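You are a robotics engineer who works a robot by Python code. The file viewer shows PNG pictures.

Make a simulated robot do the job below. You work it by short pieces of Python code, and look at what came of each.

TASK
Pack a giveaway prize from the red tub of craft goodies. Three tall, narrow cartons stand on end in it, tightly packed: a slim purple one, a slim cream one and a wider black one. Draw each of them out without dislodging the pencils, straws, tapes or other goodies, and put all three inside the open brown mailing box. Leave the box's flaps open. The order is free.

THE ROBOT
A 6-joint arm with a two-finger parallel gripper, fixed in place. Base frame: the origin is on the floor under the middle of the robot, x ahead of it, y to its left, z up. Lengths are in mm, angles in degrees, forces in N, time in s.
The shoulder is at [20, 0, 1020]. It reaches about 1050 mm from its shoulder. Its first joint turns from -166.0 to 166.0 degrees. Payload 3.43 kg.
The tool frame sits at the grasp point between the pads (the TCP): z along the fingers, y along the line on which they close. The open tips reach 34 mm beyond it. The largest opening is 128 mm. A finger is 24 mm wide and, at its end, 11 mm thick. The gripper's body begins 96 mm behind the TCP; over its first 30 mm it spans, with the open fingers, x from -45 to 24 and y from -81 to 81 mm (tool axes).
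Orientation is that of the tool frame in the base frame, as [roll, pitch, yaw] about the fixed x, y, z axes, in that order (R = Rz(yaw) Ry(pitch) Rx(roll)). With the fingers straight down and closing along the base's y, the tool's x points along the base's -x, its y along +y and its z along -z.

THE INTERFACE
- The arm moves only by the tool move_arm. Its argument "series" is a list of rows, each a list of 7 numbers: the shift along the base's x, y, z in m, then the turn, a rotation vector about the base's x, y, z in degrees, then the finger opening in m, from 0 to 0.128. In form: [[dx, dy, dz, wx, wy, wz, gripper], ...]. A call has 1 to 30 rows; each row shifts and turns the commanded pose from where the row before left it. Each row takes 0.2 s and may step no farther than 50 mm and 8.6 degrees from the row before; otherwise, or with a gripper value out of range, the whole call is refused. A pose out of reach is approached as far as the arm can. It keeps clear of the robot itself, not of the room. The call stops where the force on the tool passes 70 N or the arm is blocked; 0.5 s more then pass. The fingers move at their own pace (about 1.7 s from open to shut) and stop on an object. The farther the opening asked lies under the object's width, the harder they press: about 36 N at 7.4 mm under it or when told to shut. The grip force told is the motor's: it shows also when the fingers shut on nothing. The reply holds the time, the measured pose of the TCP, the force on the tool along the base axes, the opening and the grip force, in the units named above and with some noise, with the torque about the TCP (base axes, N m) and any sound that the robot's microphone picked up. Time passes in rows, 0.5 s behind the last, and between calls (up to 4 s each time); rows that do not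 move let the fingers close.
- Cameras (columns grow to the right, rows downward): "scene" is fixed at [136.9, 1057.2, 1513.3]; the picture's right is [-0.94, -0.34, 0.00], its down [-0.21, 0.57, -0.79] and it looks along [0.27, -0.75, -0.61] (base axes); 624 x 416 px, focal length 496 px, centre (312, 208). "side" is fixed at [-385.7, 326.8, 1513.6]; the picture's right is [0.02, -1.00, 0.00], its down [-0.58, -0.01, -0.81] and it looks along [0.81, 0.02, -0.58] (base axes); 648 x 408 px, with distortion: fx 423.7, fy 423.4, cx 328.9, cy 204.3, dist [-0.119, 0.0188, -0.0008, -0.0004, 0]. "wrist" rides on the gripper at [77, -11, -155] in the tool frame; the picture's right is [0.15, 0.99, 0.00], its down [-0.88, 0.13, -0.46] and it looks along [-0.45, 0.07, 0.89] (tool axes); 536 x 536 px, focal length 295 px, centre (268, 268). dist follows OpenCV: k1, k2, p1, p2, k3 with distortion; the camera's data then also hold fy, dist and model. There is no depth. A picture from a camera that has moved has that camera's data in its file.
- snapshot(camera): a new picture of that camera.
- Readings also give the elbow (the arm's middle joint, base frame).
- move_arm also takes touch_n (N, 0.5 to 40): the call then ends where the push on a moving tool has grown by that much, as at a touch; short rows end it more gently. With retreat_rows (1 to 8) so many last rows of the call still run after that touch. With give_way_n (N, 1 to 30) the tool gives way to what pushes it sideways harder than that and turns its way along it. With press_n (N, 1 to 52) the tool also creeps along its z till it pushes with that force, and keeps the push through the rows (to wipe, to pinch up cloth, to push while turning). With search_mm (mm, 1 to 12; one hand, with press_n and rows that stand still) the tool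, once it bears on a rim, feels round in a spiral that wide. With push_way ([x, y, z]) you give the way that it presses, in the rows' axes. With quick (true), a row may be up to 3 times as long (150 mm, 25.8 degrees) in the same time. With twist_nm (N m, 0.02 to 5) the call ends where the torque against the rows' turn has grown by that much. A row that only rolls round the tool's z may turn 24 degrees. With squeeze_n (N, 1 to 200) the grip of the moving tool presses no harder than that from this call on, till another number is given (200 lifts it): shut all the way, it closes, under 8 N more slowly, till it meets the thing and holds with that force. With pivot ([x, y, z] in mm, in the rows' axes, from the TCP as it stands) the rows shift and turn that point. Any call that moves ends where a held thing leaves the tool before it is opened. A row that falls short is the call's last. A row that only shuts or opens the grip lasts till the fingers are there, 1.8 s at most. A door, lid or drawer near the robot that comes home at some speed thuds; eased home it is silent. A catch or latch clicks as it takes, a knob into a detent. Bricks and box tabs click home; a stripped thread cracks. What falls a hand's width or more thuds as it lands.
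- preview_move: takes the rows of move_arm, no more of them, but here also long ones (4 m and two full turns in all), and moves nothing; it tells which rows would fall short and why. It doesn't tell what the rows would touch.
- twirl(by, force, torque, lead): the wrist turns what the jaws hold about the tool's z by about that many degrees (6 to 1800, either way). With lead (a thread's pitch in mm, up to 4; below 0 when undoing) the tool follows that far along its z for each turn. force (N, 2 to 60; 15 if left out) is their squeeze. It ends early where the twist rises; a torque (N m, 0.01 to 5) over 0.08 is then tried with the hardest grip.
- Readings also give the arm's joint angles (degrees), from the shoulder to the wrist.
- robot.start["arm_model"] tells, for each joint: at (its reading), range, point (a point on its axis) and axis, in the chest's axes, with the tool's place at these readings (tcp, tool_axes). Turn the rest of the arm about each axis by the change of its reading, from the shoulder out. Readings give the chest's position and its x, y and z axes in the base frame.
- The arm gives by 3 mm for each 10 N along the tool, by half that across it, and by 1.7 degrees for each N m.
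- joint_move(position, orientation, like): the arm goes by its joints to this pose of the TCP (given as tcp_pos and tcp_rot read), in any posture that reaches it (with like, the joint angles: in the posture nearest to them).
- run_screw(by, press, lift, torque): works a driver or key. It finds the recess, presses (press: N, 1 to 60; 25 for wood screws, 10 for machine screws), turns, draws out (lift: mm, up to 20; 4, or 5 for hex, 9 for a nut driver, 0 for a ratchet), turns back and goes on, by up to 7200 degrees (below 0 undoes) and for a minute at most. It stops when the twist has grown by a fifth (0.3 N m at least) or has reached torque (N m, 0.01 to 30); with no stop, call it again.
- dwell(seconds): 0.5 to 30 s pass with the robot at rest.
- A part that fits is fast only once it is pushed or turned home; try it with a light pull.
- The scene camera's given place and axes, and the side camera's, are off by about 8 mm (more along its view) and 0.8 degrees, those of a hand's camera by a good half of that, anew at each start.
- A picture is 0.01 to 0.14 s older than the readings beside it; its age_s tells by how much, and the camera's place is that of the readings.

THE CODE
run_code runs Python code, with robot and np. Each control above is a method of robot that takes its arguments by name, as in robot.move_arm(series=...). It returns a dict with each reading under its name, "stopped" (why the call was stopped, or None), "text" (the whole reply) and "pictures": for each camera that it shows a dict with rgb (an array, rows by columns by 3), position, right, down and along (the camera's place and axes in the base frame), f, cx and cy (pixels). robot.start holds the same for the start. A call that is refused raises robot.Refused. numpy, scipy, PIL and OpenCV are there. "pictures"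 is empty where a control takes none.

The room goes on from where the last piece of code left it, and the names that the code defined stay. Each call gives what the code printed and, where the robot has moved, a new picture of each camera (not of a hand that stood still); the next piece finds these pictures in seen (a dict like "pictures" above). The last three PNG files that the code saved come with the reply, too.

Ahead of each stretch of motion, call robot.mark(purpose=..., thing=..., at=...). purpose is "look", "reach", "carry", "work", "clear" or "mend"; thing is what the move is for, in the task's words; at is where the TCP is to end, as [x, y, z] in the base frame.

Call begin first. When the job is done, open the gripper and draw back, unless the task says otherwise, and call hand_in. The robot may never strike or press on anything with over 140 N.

Request:
begin()

```text
The code runs in /workdir/runs/start0.
time_s: 0.0
tcp_pos: [460.0, 33.5, 1123.8]
tcp_rot: [-180.0, 0.0, 179.9]
wrist_force: [-0.8, 0.2, 0.2]
moment: [0.0, 0.01, 0.03]
finger_gap: 127.8
finger_force: 0.0
joint angles: [-4.4, 0.0, 0.0, 101.6, 0.0, 78.3, 4.5]
elbow: [60.3, 3.0, 1419.5]
chest position: [0.8, -0.8, 1017.8]
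chest axes: [[1.0, 0.0, -0.0002], [0.0, 1.0, 0.0], [0.0002, 0.0, 1.0]]
at 0 s; pictures: scene, wrist, side
```

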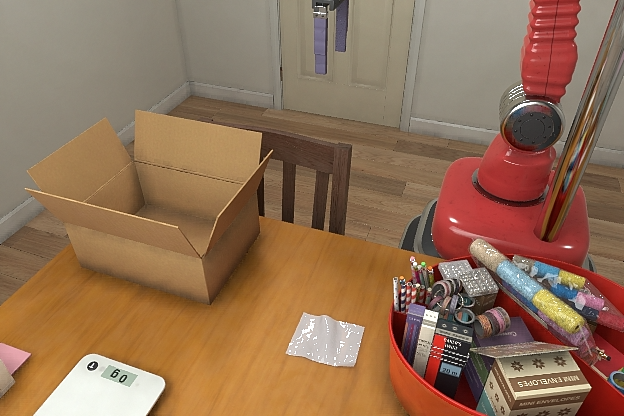

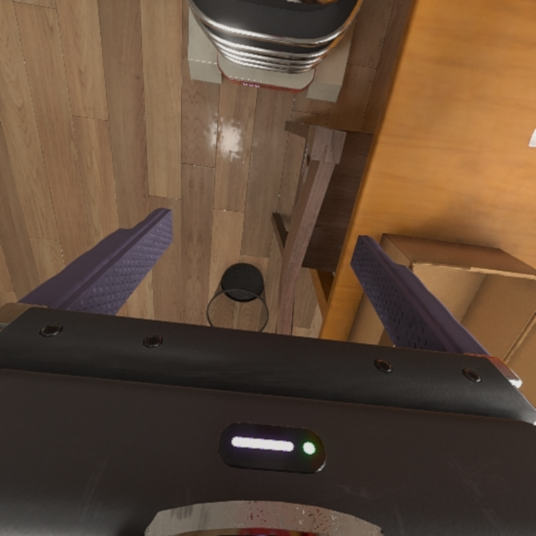

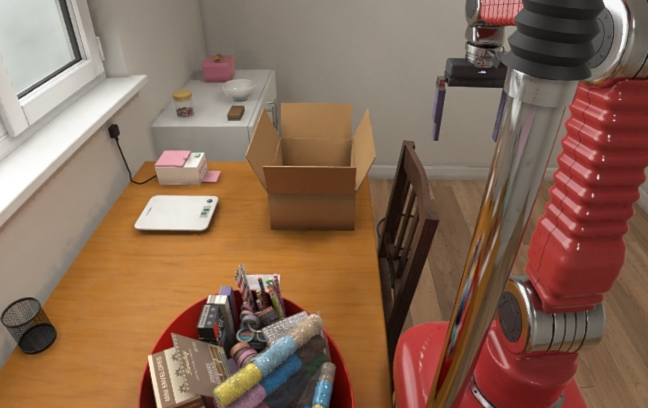

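```python
from PIL import Image
import cv2, os
print(os.getcwd())
print({k:v for k,v in robot.start.items() if k!='pictures'})
P=robot.start['pictures']
for k,v in P.items():
    print(k,{a:b for a,b in v.items() if a!='rgb'})
def crop(p,box,s,name):
    im=Image.fromarray(np.asarray(p['rgb']).astype(np.uint8)).crop(box)
    im=im.resize((int(im.width*s),int(im.height*s)),Image.BICUBIC); im.save(name)
crop(P['scene'],(380,230,580,416),5,'a.png')
crop(P['side'],(140,250,360,408),5,'b.png')
```

```text
/workdir/runs/start0
{'stopped': None, 'text': 'time_s: 0.0\ntcp_pos: [460.0, 33.5, 1123.8]\ntcp_rot: [-180.0, 0.0, 179.9]\nwrist_force: [-0.8, 0.2, 0.2]\nmoment: [0.0, 0.01, 0.03]\nfinger_gap: 127.8\nfinger_force: 0.0\njoint angles: [-4.4, 0.0, 0.0, 101.6, 0.0, 78.3, 4.5]\nelbow: [60.3, 3.0, 1419.5]\nchest position: [0.8, -0.8, 1017.8]\nchest axes: [[1.0, 0.0, -0.0002], [0.0, 1.0, 0.0], [0.0002, 0.0, 1.0]]', 'time_s': 0.0, 'tcp_pos': [460.0, 33.5, 1123.8], 'tcp_rot': [-180.0, 0.0, 179.9], 'wrist_force': [-0.8, 0.2, 0.2], 'moment': [0.0, 0.01, 0.03], 'finger_gap': 127.8, 'finger_force': 0.0, 'joint angles': [-4.4, 0.0, 0.0, 101.6, 0.0, 78.3, 4.5], 'elbow': [60.3, 3.0, 1419.5], 'chest position': [0.8, -0.8, 1017.8], 'chest axes': [[1.0, 0.0, -0.0002], [0.0, 1.0, 0.0], [0.0002, 0.0, 1.0]], 'arm_model': {'at': [-4.42, -0.02, 0.0, 101.63, -0.04, 78.31, 4.49], 'range': [[-164.0, 164.0], [-84.0, 118.0], [0.0, 0.0], [2.0, 147.0], [-164.0, 164.0], [-115.0, 115.0], [-172.0, 172.0]], 'point': [[19.8, 0.0, -173.5], [19.8, 0.0, 1.5], [19.7, 0.0, 121.0], [59.5, 3.0, 399.9], [193.0, 13.4, 413.3], [459.7, 34.0, 358.4], [459.9, 34.0, 288.4]], 'axis': [[0.0002, 0.0, -1.0], [-0.0771, 0.997, 0.0], [0.0, 0.0, 0.0], [-0.0771, 0.997, 0.0], [0.9767, 0.0755, -0.201], [-0.0772, 0.997, -0.0006], [0.0017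, -0.0005, -1.0]], 'slides': [False, False, False, False, False, False, False], 'tcp': [460.2, 33.9, 107.4], 'tool_axes': [[-1.0, 0.0011, -0.0018], [0.0011, 1.0, -0.0005], [0.0017, -0.0005, -1.0]]}}
scene {'position': array([ 136.9, 1057.2, 1513.3]), 'right': array([-0.9405, -0.3398,  0.    ]), 'down': array([-0.2062,  0.5706, -0.7949]), 'along': array([ 0.2701, -0.7476, -0.6067]), 'f': 496.5, 'cx': 312.0, 'cy': 208.0, 'age_s': 0.113}
wrist {'position': array([ 383.4,   21.9, 1280.2]), 'right': array([-1.461e-01,  9.893e-01, -1.000e-04]), 'down': array([0.8803, 0.1301, 0.4563]), 'along': array([ 0.4514,  0.0666, -0.8899]), 'f': 294.6, 'cx': 268.0, 'cy': 268.0, 'age_s': 0.039}
side {'position': array([-385.7,  326.8, 1513.6]), 'right': array([ 0.0187, -0.9998,  0.    ]), 'down': array([-0.5794, -0.0108, -0.815 ]), 'along': array([ 0.8149,  0.0152, -0.5795]), 'f': 423.7, 'cx': 328.9, 'cy': 204.3, 'fy': 423.4, 'dist': array([-0.119 ,  0.0188, -0.0008, -0.0004,  0.    ]), 'model': 'radial', 'age_s': 0.108}
at 0 s; pictures: a.png, b.png
```

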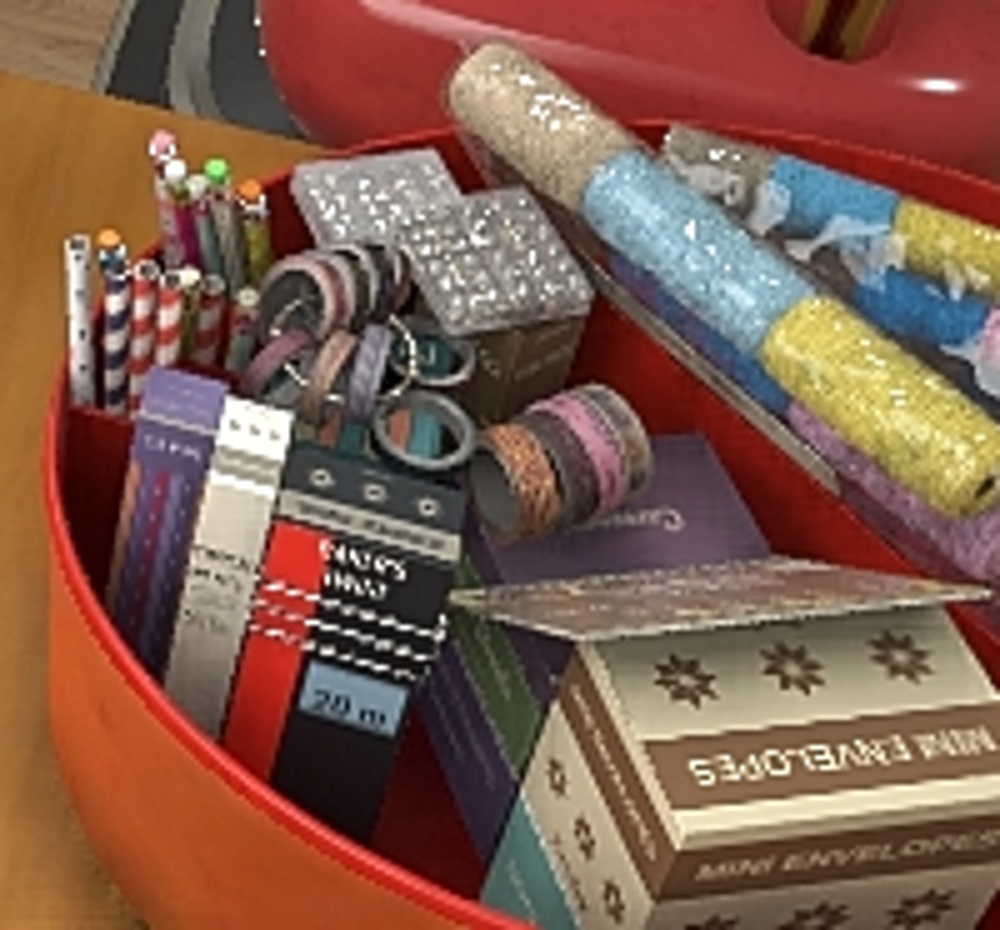

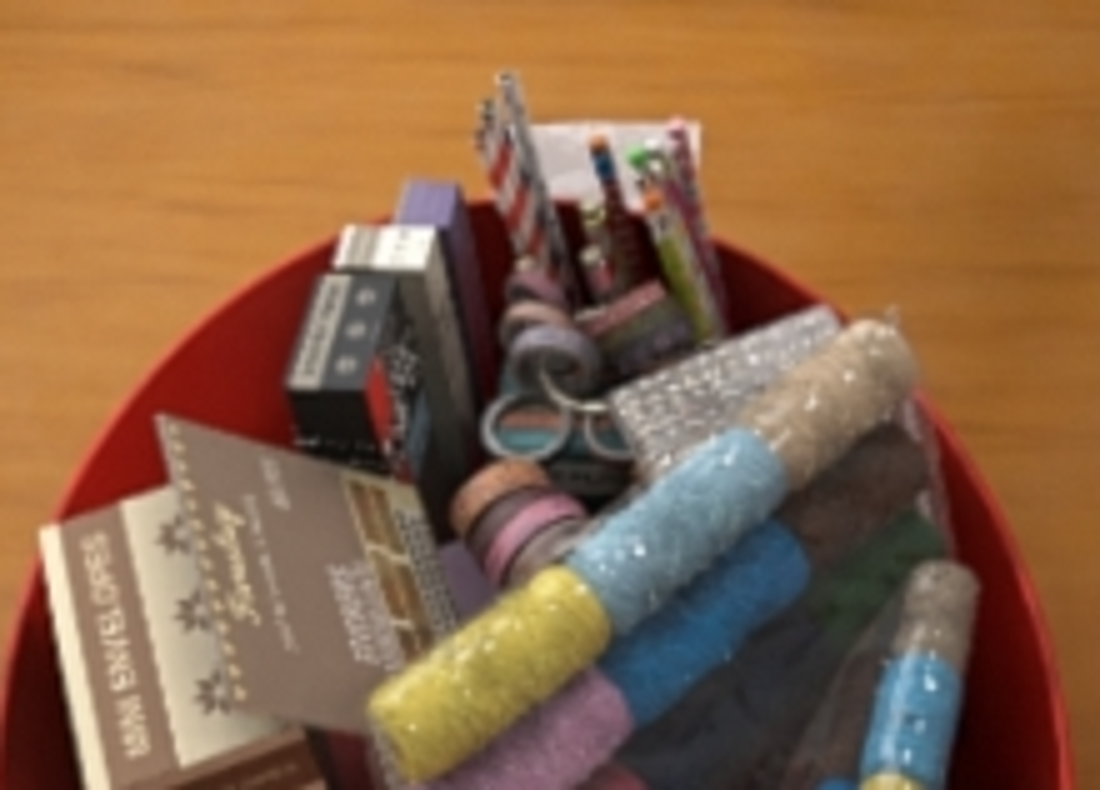

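```python
def avg(cam,n=6):
    ps=[robot.snapshot(camera=cam)['pictures'][cam] for _ in range(n)]
    p=dict(ps[-1]); p['rgb']=np.mean([np.asarray(q['rgb'],float) for q in ps],axis=0)
    for k in ['position','right','down','along']:
        p[k]=np.mean([q[k] for q in ps],axis=0)
    return p
def ray(p,u,v):
    fx=p['f']; fy=p.get('fy',fx)
    if 'dist' in p:
        K=np.array([[fx,0,p['cx']],[0,fy,p['cy']],[0,0,1.]])
        x,y=cv2.undistortPoints(np.array([[[u,v]]],float),K,np.array(p['dist'],float))[0,0]
    else: x,y=(u-p['cx'])/fx,(v-p['cy'])/fy
    d=x*np.array(p['right'])+y*np.array(p['down'])+np.array(p['along'])
    return np.array(p['position'],float),d/np.linalg.norm(d)
def proj(p,X):
    X=np.atleast_2d(np.array(X,float))-p['position']
    c=np.stack([X@p['right'],X@p['down'],X@p['along']],1)
    fx=p['f']; fy=p.get('fy',fx)
    K=np.array([[fx,0,p['cx']],[0,fy,p['cy']],[0,0,1.]])
    uv,_=cv2.projectPoints(c,np.zeros(3),np.zeros(3),K,np.array(p.get('dist',np.zeros(5)),float))
    return uv[:,0]
def atz(p,u,v,z):
    o,d=ray(p,u,v); return o+d*(z-o[2])/d[2]
def tri(*obs):
    A=np.zeros((3,3));b=np.zeros(3);rs=[]
    for p,u,v in obs:
        o,d=ray(p,u,v);M=np.eye(3)-np.outer(d,d);A+=M;b+=M@o;rs.append((o,M))
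    X=np.linalg.solve(A,b)
    return X.round(1),[round(float(np.linalg.norm(M@(X-o))),1) for o,M in rs]
from PIL import ImageDraw
def gcrop(p,box,s,name,step=10,gamma=1.0,pts=None,lines=None):
    a=(255*(np.clip(np.asarray(p['rgb'],float),0,255)/255)**gamma).astype(np.uint8)
    im=Image.fromarray(a).crop(box)
    im=im.resize((int(im.width*s),int(im.height*s)),Image.BICUBIC)
    d=ImageDraw.Draw(im)
    for u in range(-(-box[0]//step)*step,box[2],step):
        x=(u-box[0])*s; d.line([(x,0),(x,8)],fill=(0,255,0)); d.text((x+2,8),str(u),fill=(0,255,0))
        for v in range(-(-box[1]//step)*step,box[3],step):
            y=(v-box[1])*s; d.point([(x,y),(x+1,y),(x,y+1),(x-1,y),(x,y-1)],fill=(0,255,0))
    for v in range(-(-box[1]//step)*step,box[3],step):
        y=(v-box[1])*s; d.line([(0,y),(8,y)],fill=(0,255,0)); d.text((10,y-4),str(v),fill=(0,255,0))
    if pts is not None:
        for u,v in pts:
            x=(u-box[0])*s;y=(v-box[1])*s; d.ellipse([x-3,y-3,x+3,y+3],outline=(0,255,255))
    if lines is not None:
        for (a_,b_,col) in lines:
            q=(proj(p,[a_,b_])-np.array(box[:2]))*s
            d.line([tuple(q[0]),tuple(q[1])],fill=col,width=1)
    im.save(name)
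S0=avg('scene'); D0=avg('side'); W0=avg('wrist',3)
gcrop(S0,(385,270,495,380),9,'a.png',gamma=.8)
gcrop(D0,(180,258,290,368),9,'b.png',gamma=.8)
```

```text
at 0 s; pictures: a.png, b.png
```

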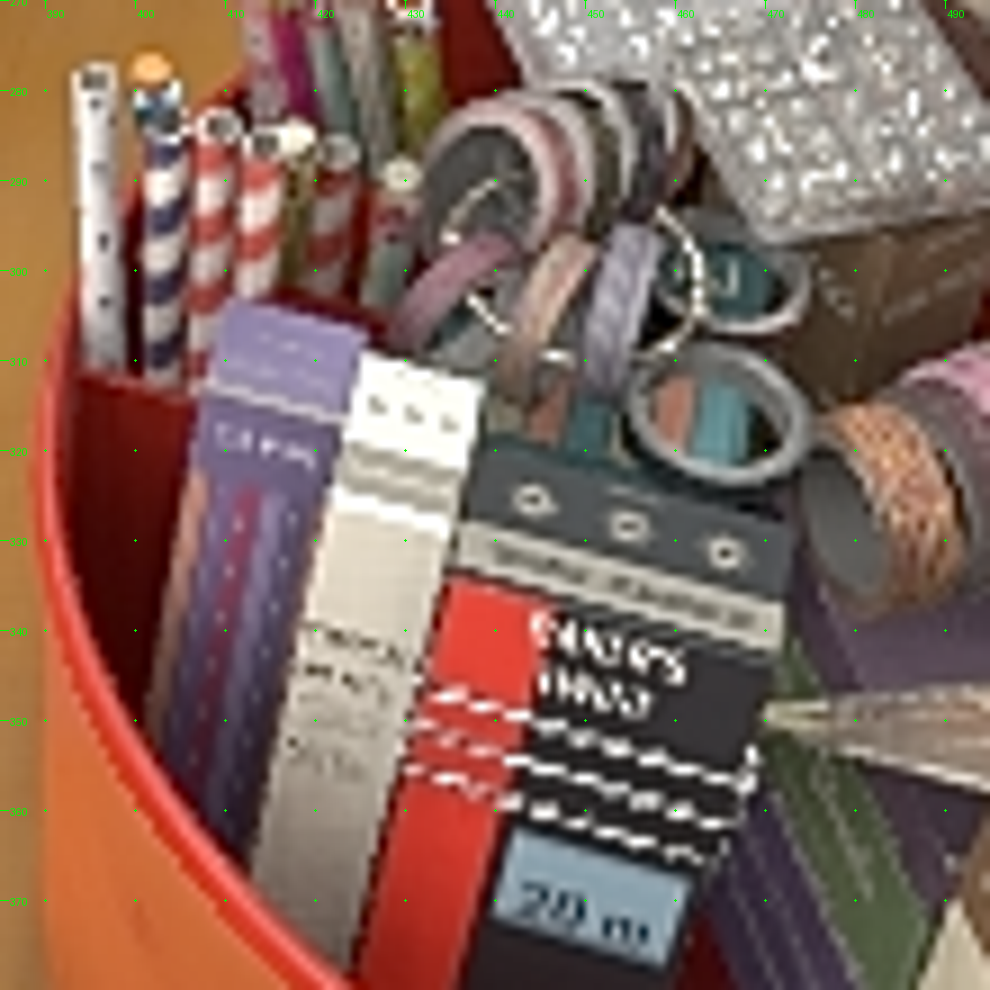

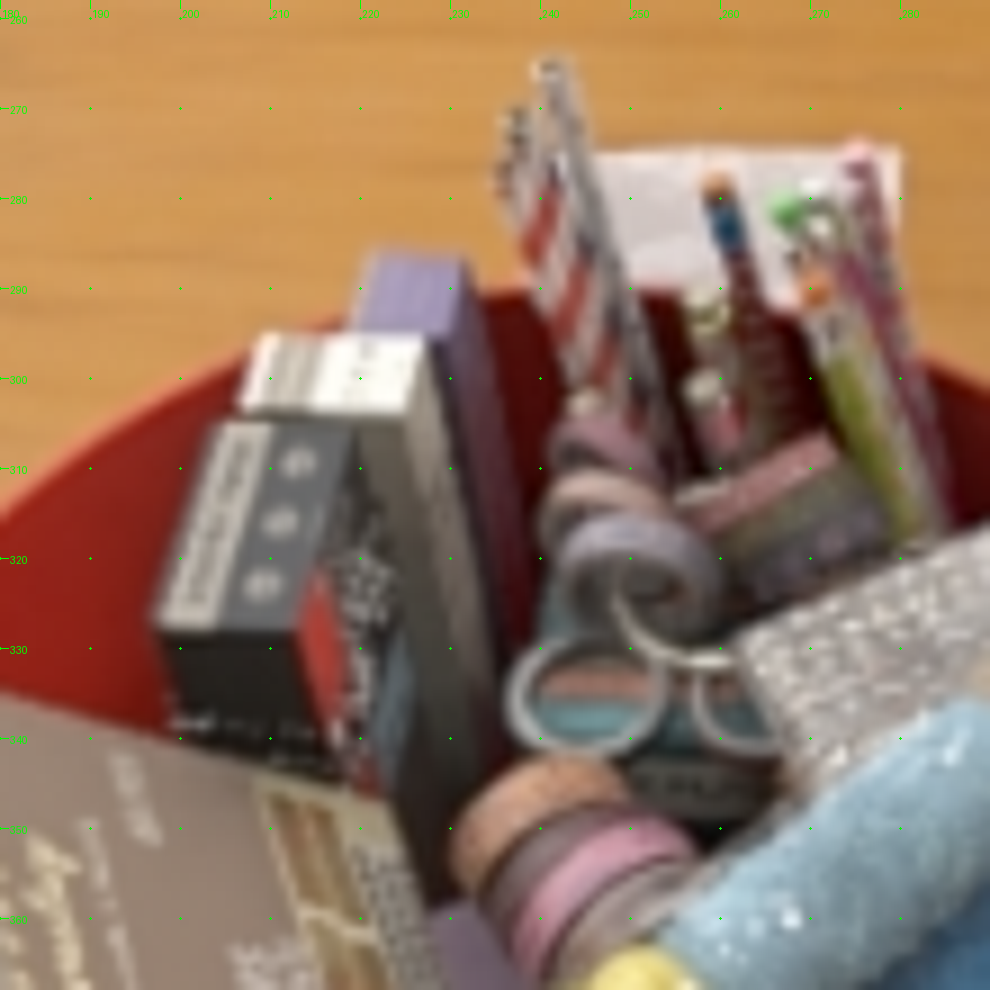

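```python
C={'k+-':((437.6,318.5),(219.3,305)),'k--':((472.5,327.5),(213,328)),'k-+':((471,342.5),(197,328)),'k++':((435,333.3),(204,304.8)),
'c+-':((425,309),(227,295)),'c--':((438.5,312),(225,304)),'c-+':((434.5,329),(206.5,303.5)),'c++':((421,325.5),(209,295)),
'p+-':((410,303),(231.7,286.7)),'p--':((425.5,306.5),(229.5,295.5)),'p++':((407.5,312.5),(221,286)),
'straw0':((395.5,278.5),(241.3,265.5)),'pencil_or':((401.7,277.5),(259.7,278.5)),'ring':((464.7,316),(245,335))}
for k,(a,b) in C.items(): print(k,tri((S0,*a),(D0,*b)))
gcrop(S0,(15,100,285,315),4,'a.png',step=20)
gcrop(D0,(235,90,395,245),6,'b.png')
```

```text
k+- (array([123.9, 533. , 928. ]), [3.8, 3.8])
k-- (array([ 72.6, 532.4, 927.6]), [4.2, 4.2])
k-+ (array([ 71.8, 560.4, 927.1]), [4.3, 4.3])
k++ (array([123.4, 561.4, 927.6]), [3.6, 3.6])
c+- (array([145.2, 523.1, 931.1]), [3.2, 3.2])
c-- (array([124.5, 522.2, 930.6]), [3.8, 3.8])
c-+ (array([125. , 556.4, 930.1]), [4.1, 4.1])
c++ (array([145. , 556.8, 930.5]), [3.7, 3.7])
p+- (array([168.5, 518.7, 929.9]), [4.0, 4.0])
p-- (array([145. , 518.1, 930.8]), [3.7, 3.7])
p++ (array([168.5, 539.3, 930.7]), [3.8, 3.8])
straw0 (array([197.8, 502.3, 957.6]), [3.9, 3.9])
pencil_or (array([191.9, 468.8, 929.8]), [4.0, 4.0])
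ring (array([ 83.7, 483.1, 895.1]), [3.4, 3.4])
at 0 s; pictures: a.png, b.png
```

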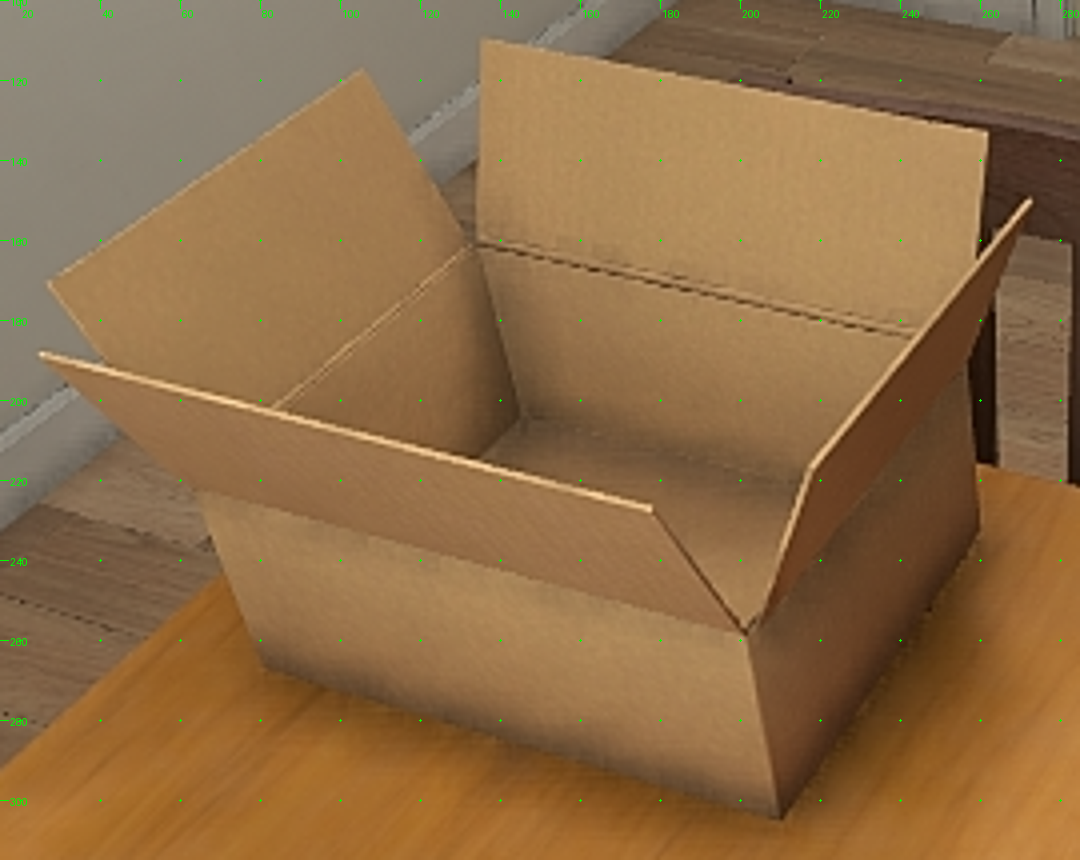

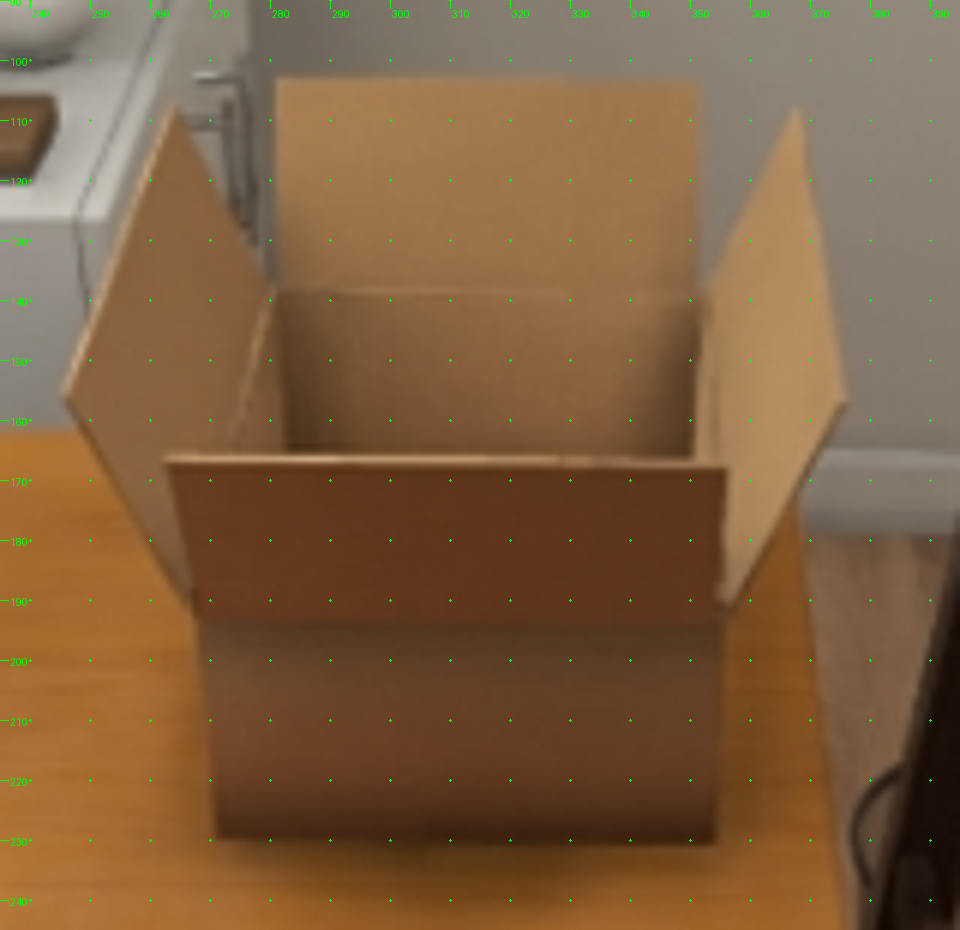

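```python
B={'bot-+':((210.3,304.5),(271,229.7)),'bot--':((260,232),(354.5,230.7)),'rim-+':((201.5,258),(267.5,193)),
'rim+-':((133,160.5),(352.5,138.5)),'fl-x+':((217.5,217.5),(262.5,166.3)),'fl-x-':((272.5,149.7),(356.2,167.5)),
'fl+y-':((178,227),(245.3,155.8)),'fl+y+':((24.8,188.2),(264,107.3)),'fl+x+':((27,171),(281,102.8)),'fl+x-':((105.5,117),(351.5,103.7)),
'fl-y+':((135.3,109.7),(368,107.5)),'fl-y-':((262,132.7),(376,156.8))}
for k,(a,b) in B.items(): print(k,tri((S0,*a),(D0,*b)))
from scipy.spatial.transform import Rotation as Rot
def Rm(rpy): return Rot.from_euler('xyz',rpy,degrees=True).as_matrix()
r0=robot.start
T=np.array(r0['tcp_pos']);R=Rm(r0['tcp_rot'])
tips=np.array([T+R@np.array([sx*12,sy*yy,34]) for sx in(-1,1) for sy in (-1,1) for yy in (64,75)])
gcrop(S0,(295,0,375,90),10,'a.png',pts=proj(S0,tips))
gcrop(D0,(420,50,530,160),9,'b.png',pts=proj(D0,tips))
gcrop(W0,(100,160,440,320),3.5,'c.png',step=20,pts=proj(W0,tips))
```

```text
bot-+ (array([546.5, 505.5, 766.2]), [5.4, 5.4])
bot-- (array([547.5, 269.9, 765.5]), [5.3, 5.3])
rim-+ (array([547.3, 505.4, 890.6]), [5.2, 5.2])
rim+- (array([862.9, 271.9, 895.2]), [4.6, 4.6])
fl-x+ (array([502.7, 503.5, 997. ]), [3.5, 3.5])
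fl-x- (array([501.5, 275.8, 998.6]), [5.2, 5.2])
fl+y- (array([ 546.4,  553. , 1002.2]), [3.9, 3.9])
fl+y+ (array([ 860.7,  552.1, 1002.4]), [4.2, 4.2])
fl+x+ (array([904.3, 503.8, 999.7]), [4.0, 4.0])
fl+x- (array([ 903.5,  276.9, 1000.7]), [6.2, 6.2])
fl-y+ (array([ 860.9,  227.1, 1004.2]), [4.6, 4.6])
fl-y- (array([ 547.6,  225. , 1002.7]), [4.7, 4.7])
at 0 s; pictures: a.png, b.png, c.png
```

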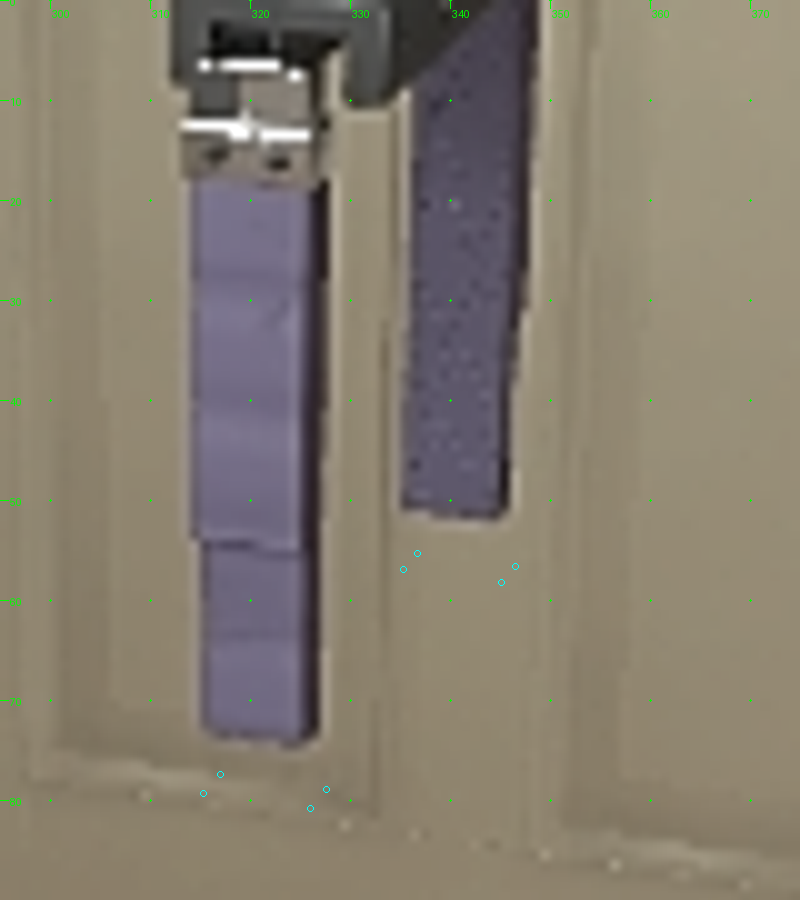

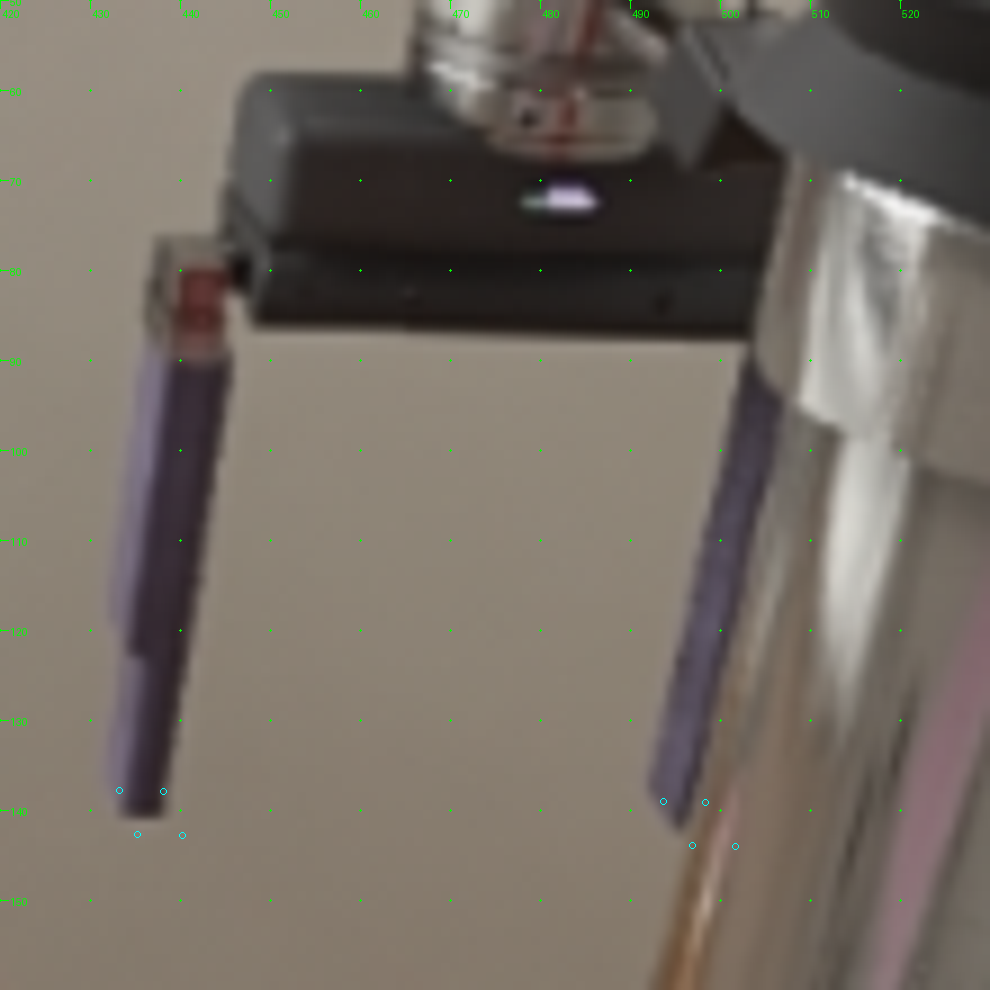

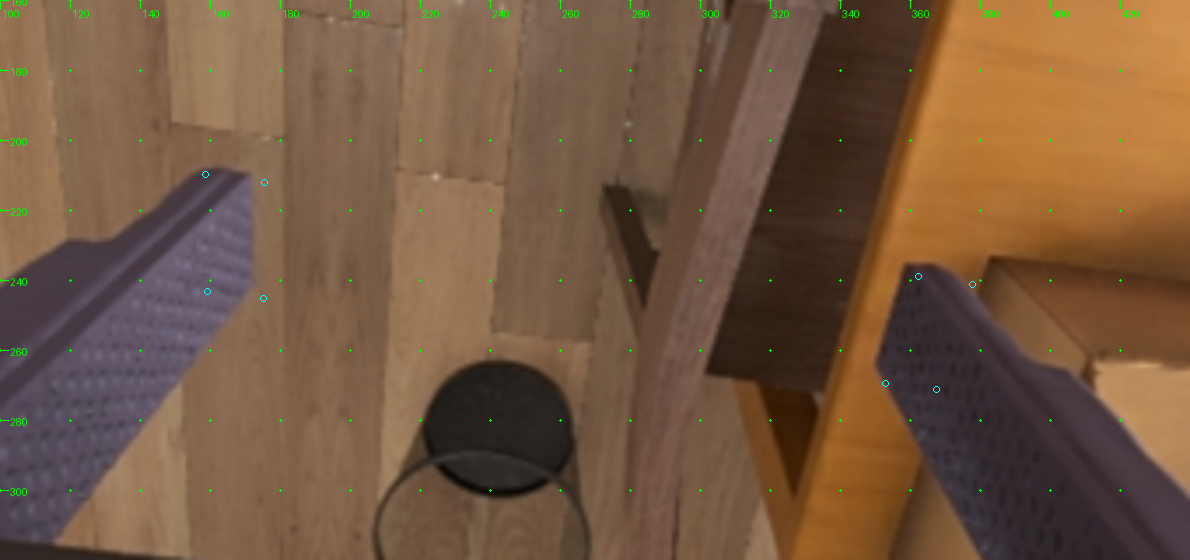

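```python
O={'envflap tip':((470,349.3),(171.5,332.7)),'env corner':((514.5,398),(148,355.5)),'twine end':((477,246),(317,320)),'twine y end':((576,329),(216,397)),
'straw1':((403,284.5),(237.3,271)),'straw2':((409.5,283.8),(237,275.5)),'pink pencil':((412.5,259),(275.5,274.7)),'green':((423.3,264),(267.3,281.3)),'orange':((430,268),(270.5,290)),'lav tape':((455,296),(250,316))}
for k,(a,b) in O.items(): print(k,tri((S0,*a),(D0,*b)))
from scipy.spatial.transform import Slerp
R0=np.diag([-1.,1,-1])
def Ry(a): return Rot.from_euler('y',a,degrees=True).as_matrix()
def Rz(a): return Rot.from_euler('z',a,degrees=True).as_matrix()
def Rx(a): return Rot.from_euler('x',a,degrees=True).as_matrix()
def ori(tilt,yaw=0): return Rz(yaw)@Ry(tilt)@R0   # tilt>0: hand leans to +x (before yaw)
print(ori(40)[:,2],ori(40,90)[:,2],ori(40,90)[:,0])
last=robot.start
def cur(): return np.array(last['tcp_pos'],float),Rm(last['tcp_rot'])
def longrows(wps):
    p,R=cur();rows=[]
    for q,Q,g in wps:
        q=np.array(q,float)
        rows.append([*((q-p)/1000),*Rot.from_matrix(Q@R.T).as_rotvec(degrees=True),g/1000]);p,R=q,Q
    return [[float(x) for x in r] for r in rows]
w=[((150,547,1030),ori(40),45),((104,547,931),ori(40),45),((104,547,1140),ori(40),45),((700,445,1150),ori(-12),45),((690,445,800),ori(-12),45),((690,445,1080),ori(-12),45),
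((135,600,1030),ori(40,90),45),((135,570,931),ori(40,90),45),((135,570,1130),ori(40,90),45),((700,390,1150),ori(-12),45)]
print(robot.preview_move(series=longrows(w))['text'])
```

```text
envflap tip (array([ 63.8, 592.4, 938.8]), [16.7, 16.7])
env corner (array([ 10.8, 628.5, 925.9]), [2.7, 2.7])
twine end (array([ 85.4, 354.9, 937.5]), [2.0, 2.0])
twine y end (array([-65. , 495.4, 941.5]), [2.4, 2.4])
straw1 (array([184.8, 508.1, 955.1]), [3.5, 3.5])
straw2 (array([174.4, 505.6, 955.7]), [5.2, 5.2])
pink pencil (array([183.4, 436.8, 947.4]), [2.3, 2.3])
green (array([163.3, 448.5, 951.5]), [3.7, 3.7])
orange (array([152. , 442.1, 940.5]), [3.6, 3.6])
lav tape (array([104.6, 473.9, 923.5]), [4.0, 4.0])
[-0.64278761  0.         -0.76604444] [-1.42727521e-16 -6.42787610e-01 -7.66044443e-01] [-1.70096036e-16 -7.66044443e-01  6.42787610e-01]
would fall short: row 4, 5, 6, 7, 8, 9, 10 (row 4: joint 5 at its end (1 is at the shoulder); short by 163.0 mm and 14.0 degrees; no clear posture reaches the last pose from here; it does with the tool turned by [21.0, -21.0, 4.0] degrees about the base axes)
at 0 s; pictures: scene, wrist, side
```

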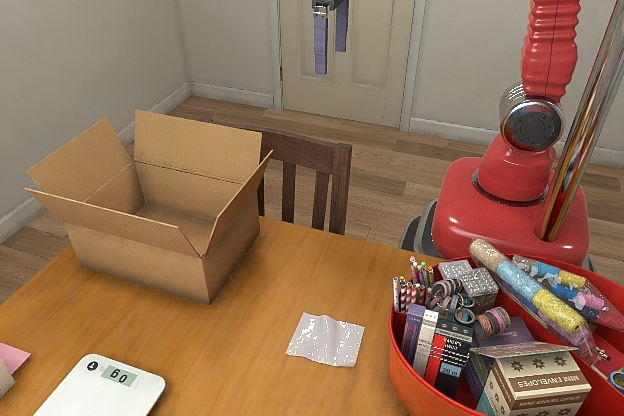

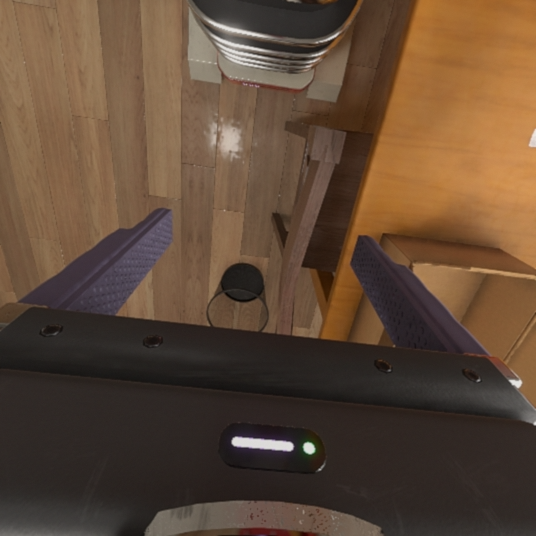

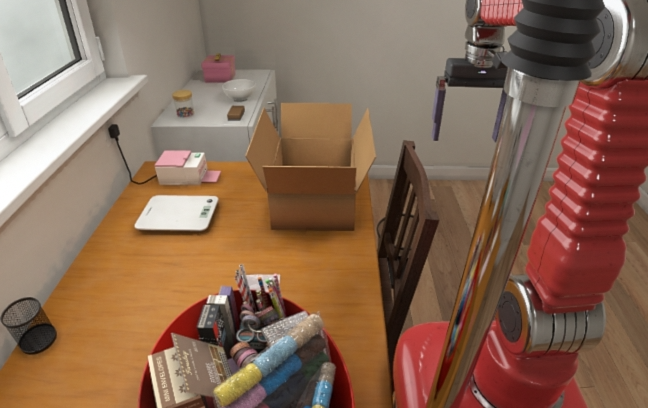

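```python
from scipy.optimize import least_squares
AM=robot.start['arm_model']; CH=np.array([0,0,1017.0])
IDX=[0,1,3,4,5,6]
def fk(q6):
    Rr=np.eye(3);t=np.zeros(3);pts=[]
    for a,i in zip(q6,IDX):
        ax=np.array(AM['axis'][i]);ax=ax/np.linalg.norm(ax);pt=np.array(AM['point'][i])
        pts.append(Rr@pt+t+CH)
        Ri=Rot.from_rotvec(ax*np.radians(a-AM['at'][i])).as_matrix()
        t=t+Rr@(pt-Ri@pt);Rr=Rr@Ri
    return Rr@np.array(AM['tcp'])+t+CH,Rr@np.array(AM['tool_axes']).T,np.array(pts)
LO=np.array([AM['range'][i][0] for i in IDX]);HI=np.array([AM['range'][i][1] for i in IDX])
def ik(p,R,q0):
    def f(q):
        a,b,_=fk(q); return np.r_[a-p,3*Rot.from_matrix(b@R.T).as_rotvec(degrees=True)]
    s=least_squares(f,np.clip(q0,LO+.1,HI-.1),bounds=(LO,HI))
    return s.x,np.linalg.norm(s.fun)
def qnow(): return np.array(last['joint angles'])[IDX]
np.set_printoptions(suppress=True,precision=1,linewidth=160)
q=qnow()
for p,R in [((150,547,1030),ori(40)),((104,547,931),ori(40)),((104,547,1140),ori(40)),((400,500,1150),ori(10)),((640,440,1130),ori(-25)),((680,440,1050),ori(-22)),((700,440,900),ori(-15)),((685,440,800),ori(-12)),((660,440,1060),ori(-20)),
 ((400,520,1080),ori(10,45)),((135,600,1030),ori(35,90)),((135,570,931),ori(35,90)),((135,570,931),ori(40,90)),((135,570,1110),ori(35,90)),((135,570,1110),ori(30,90)),((135,570,1110),ori(25,90)),((110,540,931),ori(45,180)),((110,540,1130),ori(45,180))]:
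    q,e=ik(np.array(p,float),R,q); print(p,q,round(e,1),fk(q)[2][4])
```

```text
(150, 547, 1030) [-61.9  30.1  82.9  34.6  88.7  54.3] 0.0 [ 311.3  546.9 1222.3]
(104, 547, 931) [-65.8  33.4  93.   37.2  76.   49.2] 0.0 [ 265.3  546.9 1123.3]
(104, 547, 1140) [-65.8  23.8  76.8  36.2  96.8  64.5] 0.0 [ 265.3  546.9 1332.3]
(400, 500, 1150) [-49.7  34.5  50.8   7.8 101.1  50.8] 0.0 [ 443.6  499.9 1397.2]
(640, 440, 1130) [-40.5  37.9  50.9 -16.7  72.5  43. ] 0.0 [ 533.9  439.9 1357.5]
(680, 440, 1050) [-37.8  45.9  47.6 -14.2  69.4  40.9] 0.0 [ 586.   439.9 1282.7]
(700, 440, 900) [-35.6  57.3  46.6  -9.6  64.1  38.9] 0.0 [ 635.   439.9 1142.4]
(685, 440, 800) [-35.7  62.   51.6  -8.3  56.8  39.6] 0.0 [ 632.8  439.9 1045.5]
(660, 440, 1060) [-38.4  43.8  49.4 -13.   71.3  40.9] 0.0 [ 574.1  439.9 1295.9]
(400, 520, 1080) [-53.3  39.6  52.3   1.4  98.    8.3] 0.0 [ 430.8  550.8 1327.2]
(135, 600, 1030) [-81.3  50.1  45.9  -5.8 115.  -10. ] 12.1 [ 131.4  726.5 1241. ]
(135, 570, 931) [-80.8  50.6  60.   -5.4 104.   -8.8] 0.0 [ 135.   713.9 1136.6]
(135, 570, 931) [-81.   54.6  54.6  -6.1 110.4  -9. ] 0.0 [ 135.   731.3 1123.3]
(135, 570, 1110) [-81.   39.7  52.6  -6.3 115.  -10.8] 24.5 [ 127.4  679.4 1324.2]
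(135, 570, 1110) [-80.7  39.8  51.4  -5.4 115.  -10.7] 11.4 [ 131.5  679.  1330.7]
(135, 570, 1110) [-80.3  39.4  51.1  -4.5 114.1 -10.6] 0.0 [ 135.   676.  1337.5]
(110, 540, 931) [-99.2  28.3 104.3 -49.4  66.7 -52.4] 0.0 [ -67.4  539.9 1108.5]
(110, 540, 1130) [-99.2  16.5  90.8 -44.6  84.1 -71.3] 0.0 [ -67.5  539.9 1307.5]
at 0 s; pictures: none, as the robot has not moved
```

```python
from scipy.ndimage import gaussian_filter1d
G=128.
def plan(wps,v=40,w=7,blend=25,ramp=2.5,start=None):
    """wps: (pos,R,opening). Returns rows and poses; corners are rounded, speed is eased."""
    p0,Rs=cur() if start is None else start[:2]
    g0=G if start is None else start[2]
    Ps=np.array([p0]+[np.array(x[0],float) for x in wps]);Rl=Rot.from_matrix([Rs]+[x[1] for x in wps]);Gs=np.array([g0]+[x[2] for x in wps],float)
    d=[max(np.linalg.norm(Ps[i+1]-Ps[i])/(wps[i][3] if len(wps[i])>3 else v),np.degrees((Rl[i+1]*Rl[i].inv()).magnitude())/w,1e-2) for i in range(len(wps))]
    s=np.r_[0,np.cumsum(d)]
    dt=0.02; pad=ramp/2
    n=int(np.ceil(s[-1]+ramp)); k=(n-ramp)/s[-1]; s=s*k
    t=np.arange(-pad*3,s[-1]+pad*3,dt); tc=np.clip(t,0,s[-1])
    Pd=np.stack([np.interp(tc,s,Ps[:,j]) for j in range(3)],1);Gd=np.interp(tc,s,Gs)
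    Q=Slerp(s,Rl)(tc).as_quat()
    for i in range(1,len(Q)):
        if Q[i]@Q[i-1]<0:Q[i]*=-1
    from scipy.ndimage import uniform_filter1d as uf
    m=max(1,int(ramp/dt))|1
    Pd=uf(Pd,m,axis=0);Q=uf(Q,m,axis=0)
    ts=np.arange(1,n+1)-pad
    poses=[]
    for x in ts:
        i=np.argmin(abs(t-x));poses.append((Pd[i],Rot.from_quat(Q[i]).as_matrix(),Gd[i]))
    poses[-1]=(Ps[-1],Rl[-1].as_matrix(),Gs[-1])
    return torows(poses,p0,Rs),poses
def torows(poses,p,R):
    rows=[]
    for q,Q,g in poses:
        rows.append([float(x) for x in [*((q-p)/1000),*Rot.from_matrix(Q@R.T).as_rotvec(degrees=True),g/1000]]);p,R=q,Q
    return rows
def check(poses,q=None):
    q=qnow() if q is None else q;qs=[];em=0
    for p,R,g in poses:
        q,e=ik(p,R,q);qs.append(q);em=max(em,e)
    qs=np.array(qs);print('n',len(poses),'err',round(em,1),'min',qs.min(0),'max',qs.max(0));return em
def run(rows,**kw):
    global last,G
    last=robot.move_arm(series=rows,**kw);G=rows[-1][6]*1000
    print(last['text'].split('elbow')[0], 'STOP:',last['stopped']);return last
rows,poses=plan([((340,400,1115),ori(25),70),((180,547,1035),ori(40),46)],ramp=4)
check(poses);pv=robot.preview_move(series=rows)['text'];print(pv)
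if 'would fall short' not in pv:
    robot.mark(purpose='reach',thing='black carton',at=[180,547,1035])
    run(rows)
```

```text
n 20 err 0.0 min [-59.5   0.1  79.1   0.   78.6   5. ] max [ -5.   32.1 101.7  33.7  96.7  53.5]
every row is in reach
time_s: 5.2
tcp_pos: [180.9, 547.6, 1037.4]
tcp_rot: [-179.7, -39.8, 180.0]
wrist_force: [0.4, 1.4, -0.1]
moment: [0.03, 0.01, 0.04]
finger_gap: 45.9
finger_force: 0.1
joint angles: [-59.6, 32.2, 0.0, 78.6, 33.4, 92.0, 53.8]
 STOP: None
at 5 s; pictures: scene, wrist, side
```

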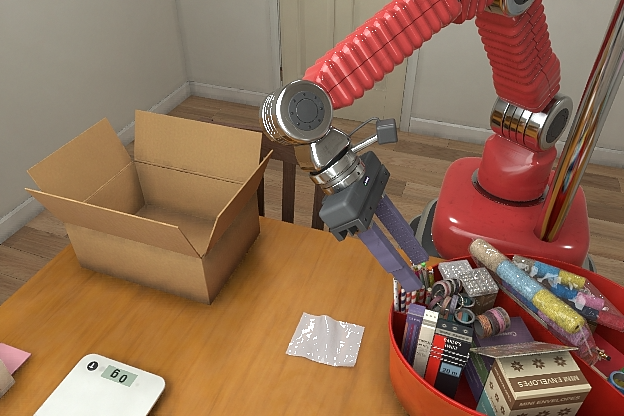

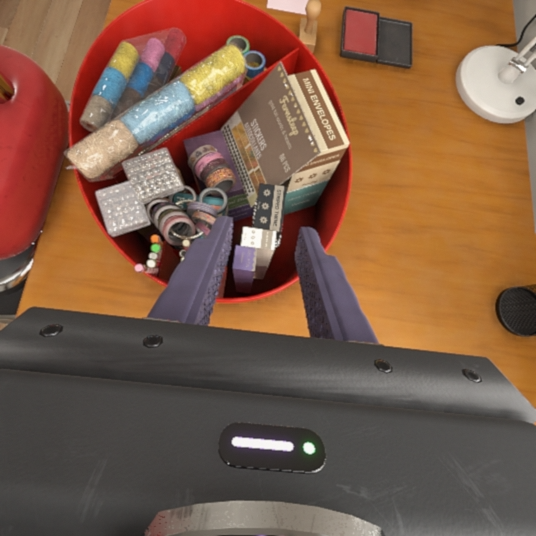

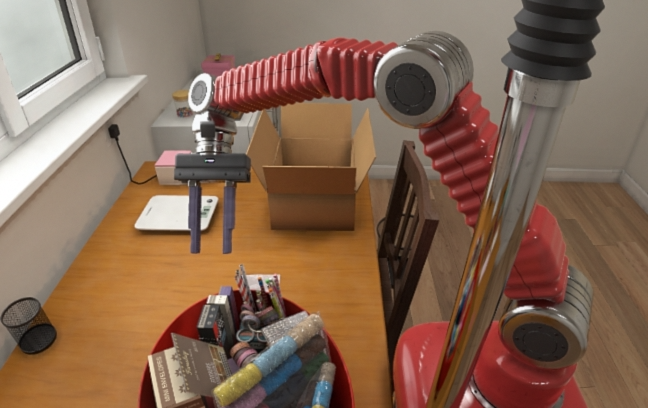

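```python
def grab(n=5):
    rs=[robot.snapshot(camera='side') for _ in range(n)]
    T=np.mean([r['tcp_pos'] for r in rs],0) if 'tcp_pos' in rs[0] else cur()[0]
    R=Rot.from_matrix([Rm(r['tcp_rot']) for r in rs]).mean().as_matrix() if 'tcp_pos' in rs[0] else cur()[1]
    return dict(S=avg('scene',n),D=avg('side',n),W=avg('wrist',n),T=T,R=R,g=last['finger_gap'])
V0=dict(S=S0,D=D0,W=W0,T=np.array(r0['tcp_pos']),R=Rm(r0['tcp_rot']),g=128.)
V1=grab();print(V1['T'],V1['W']['position'])
def tipsof(V): return np.array([V['T']+V['R']@np.array([sx*12,sy*(V['g']/2+yy),34]) for sx in(-1,1) for sy in (-1,1) for yy in (0,11)])
gcrop(V1['S'],(360,210,460,310),9,'a.png',pts=proj(V1['S'],tipsof(V1)))
gcrop(V1['D'],(170,200,260,280),10,'b.png',pts=proj(V1['D'],tipsof(V1)))
gcrop(V1['W'],(200,170,330,300),8,'c.png',pts=proj(V1['W'],tipsof(V1)))
```

```text
[ 180.9  547.6 1037.4] [ 222.5  537.8 1206.3]
at 5 s; pictures: a.png, b.png, c.png
```

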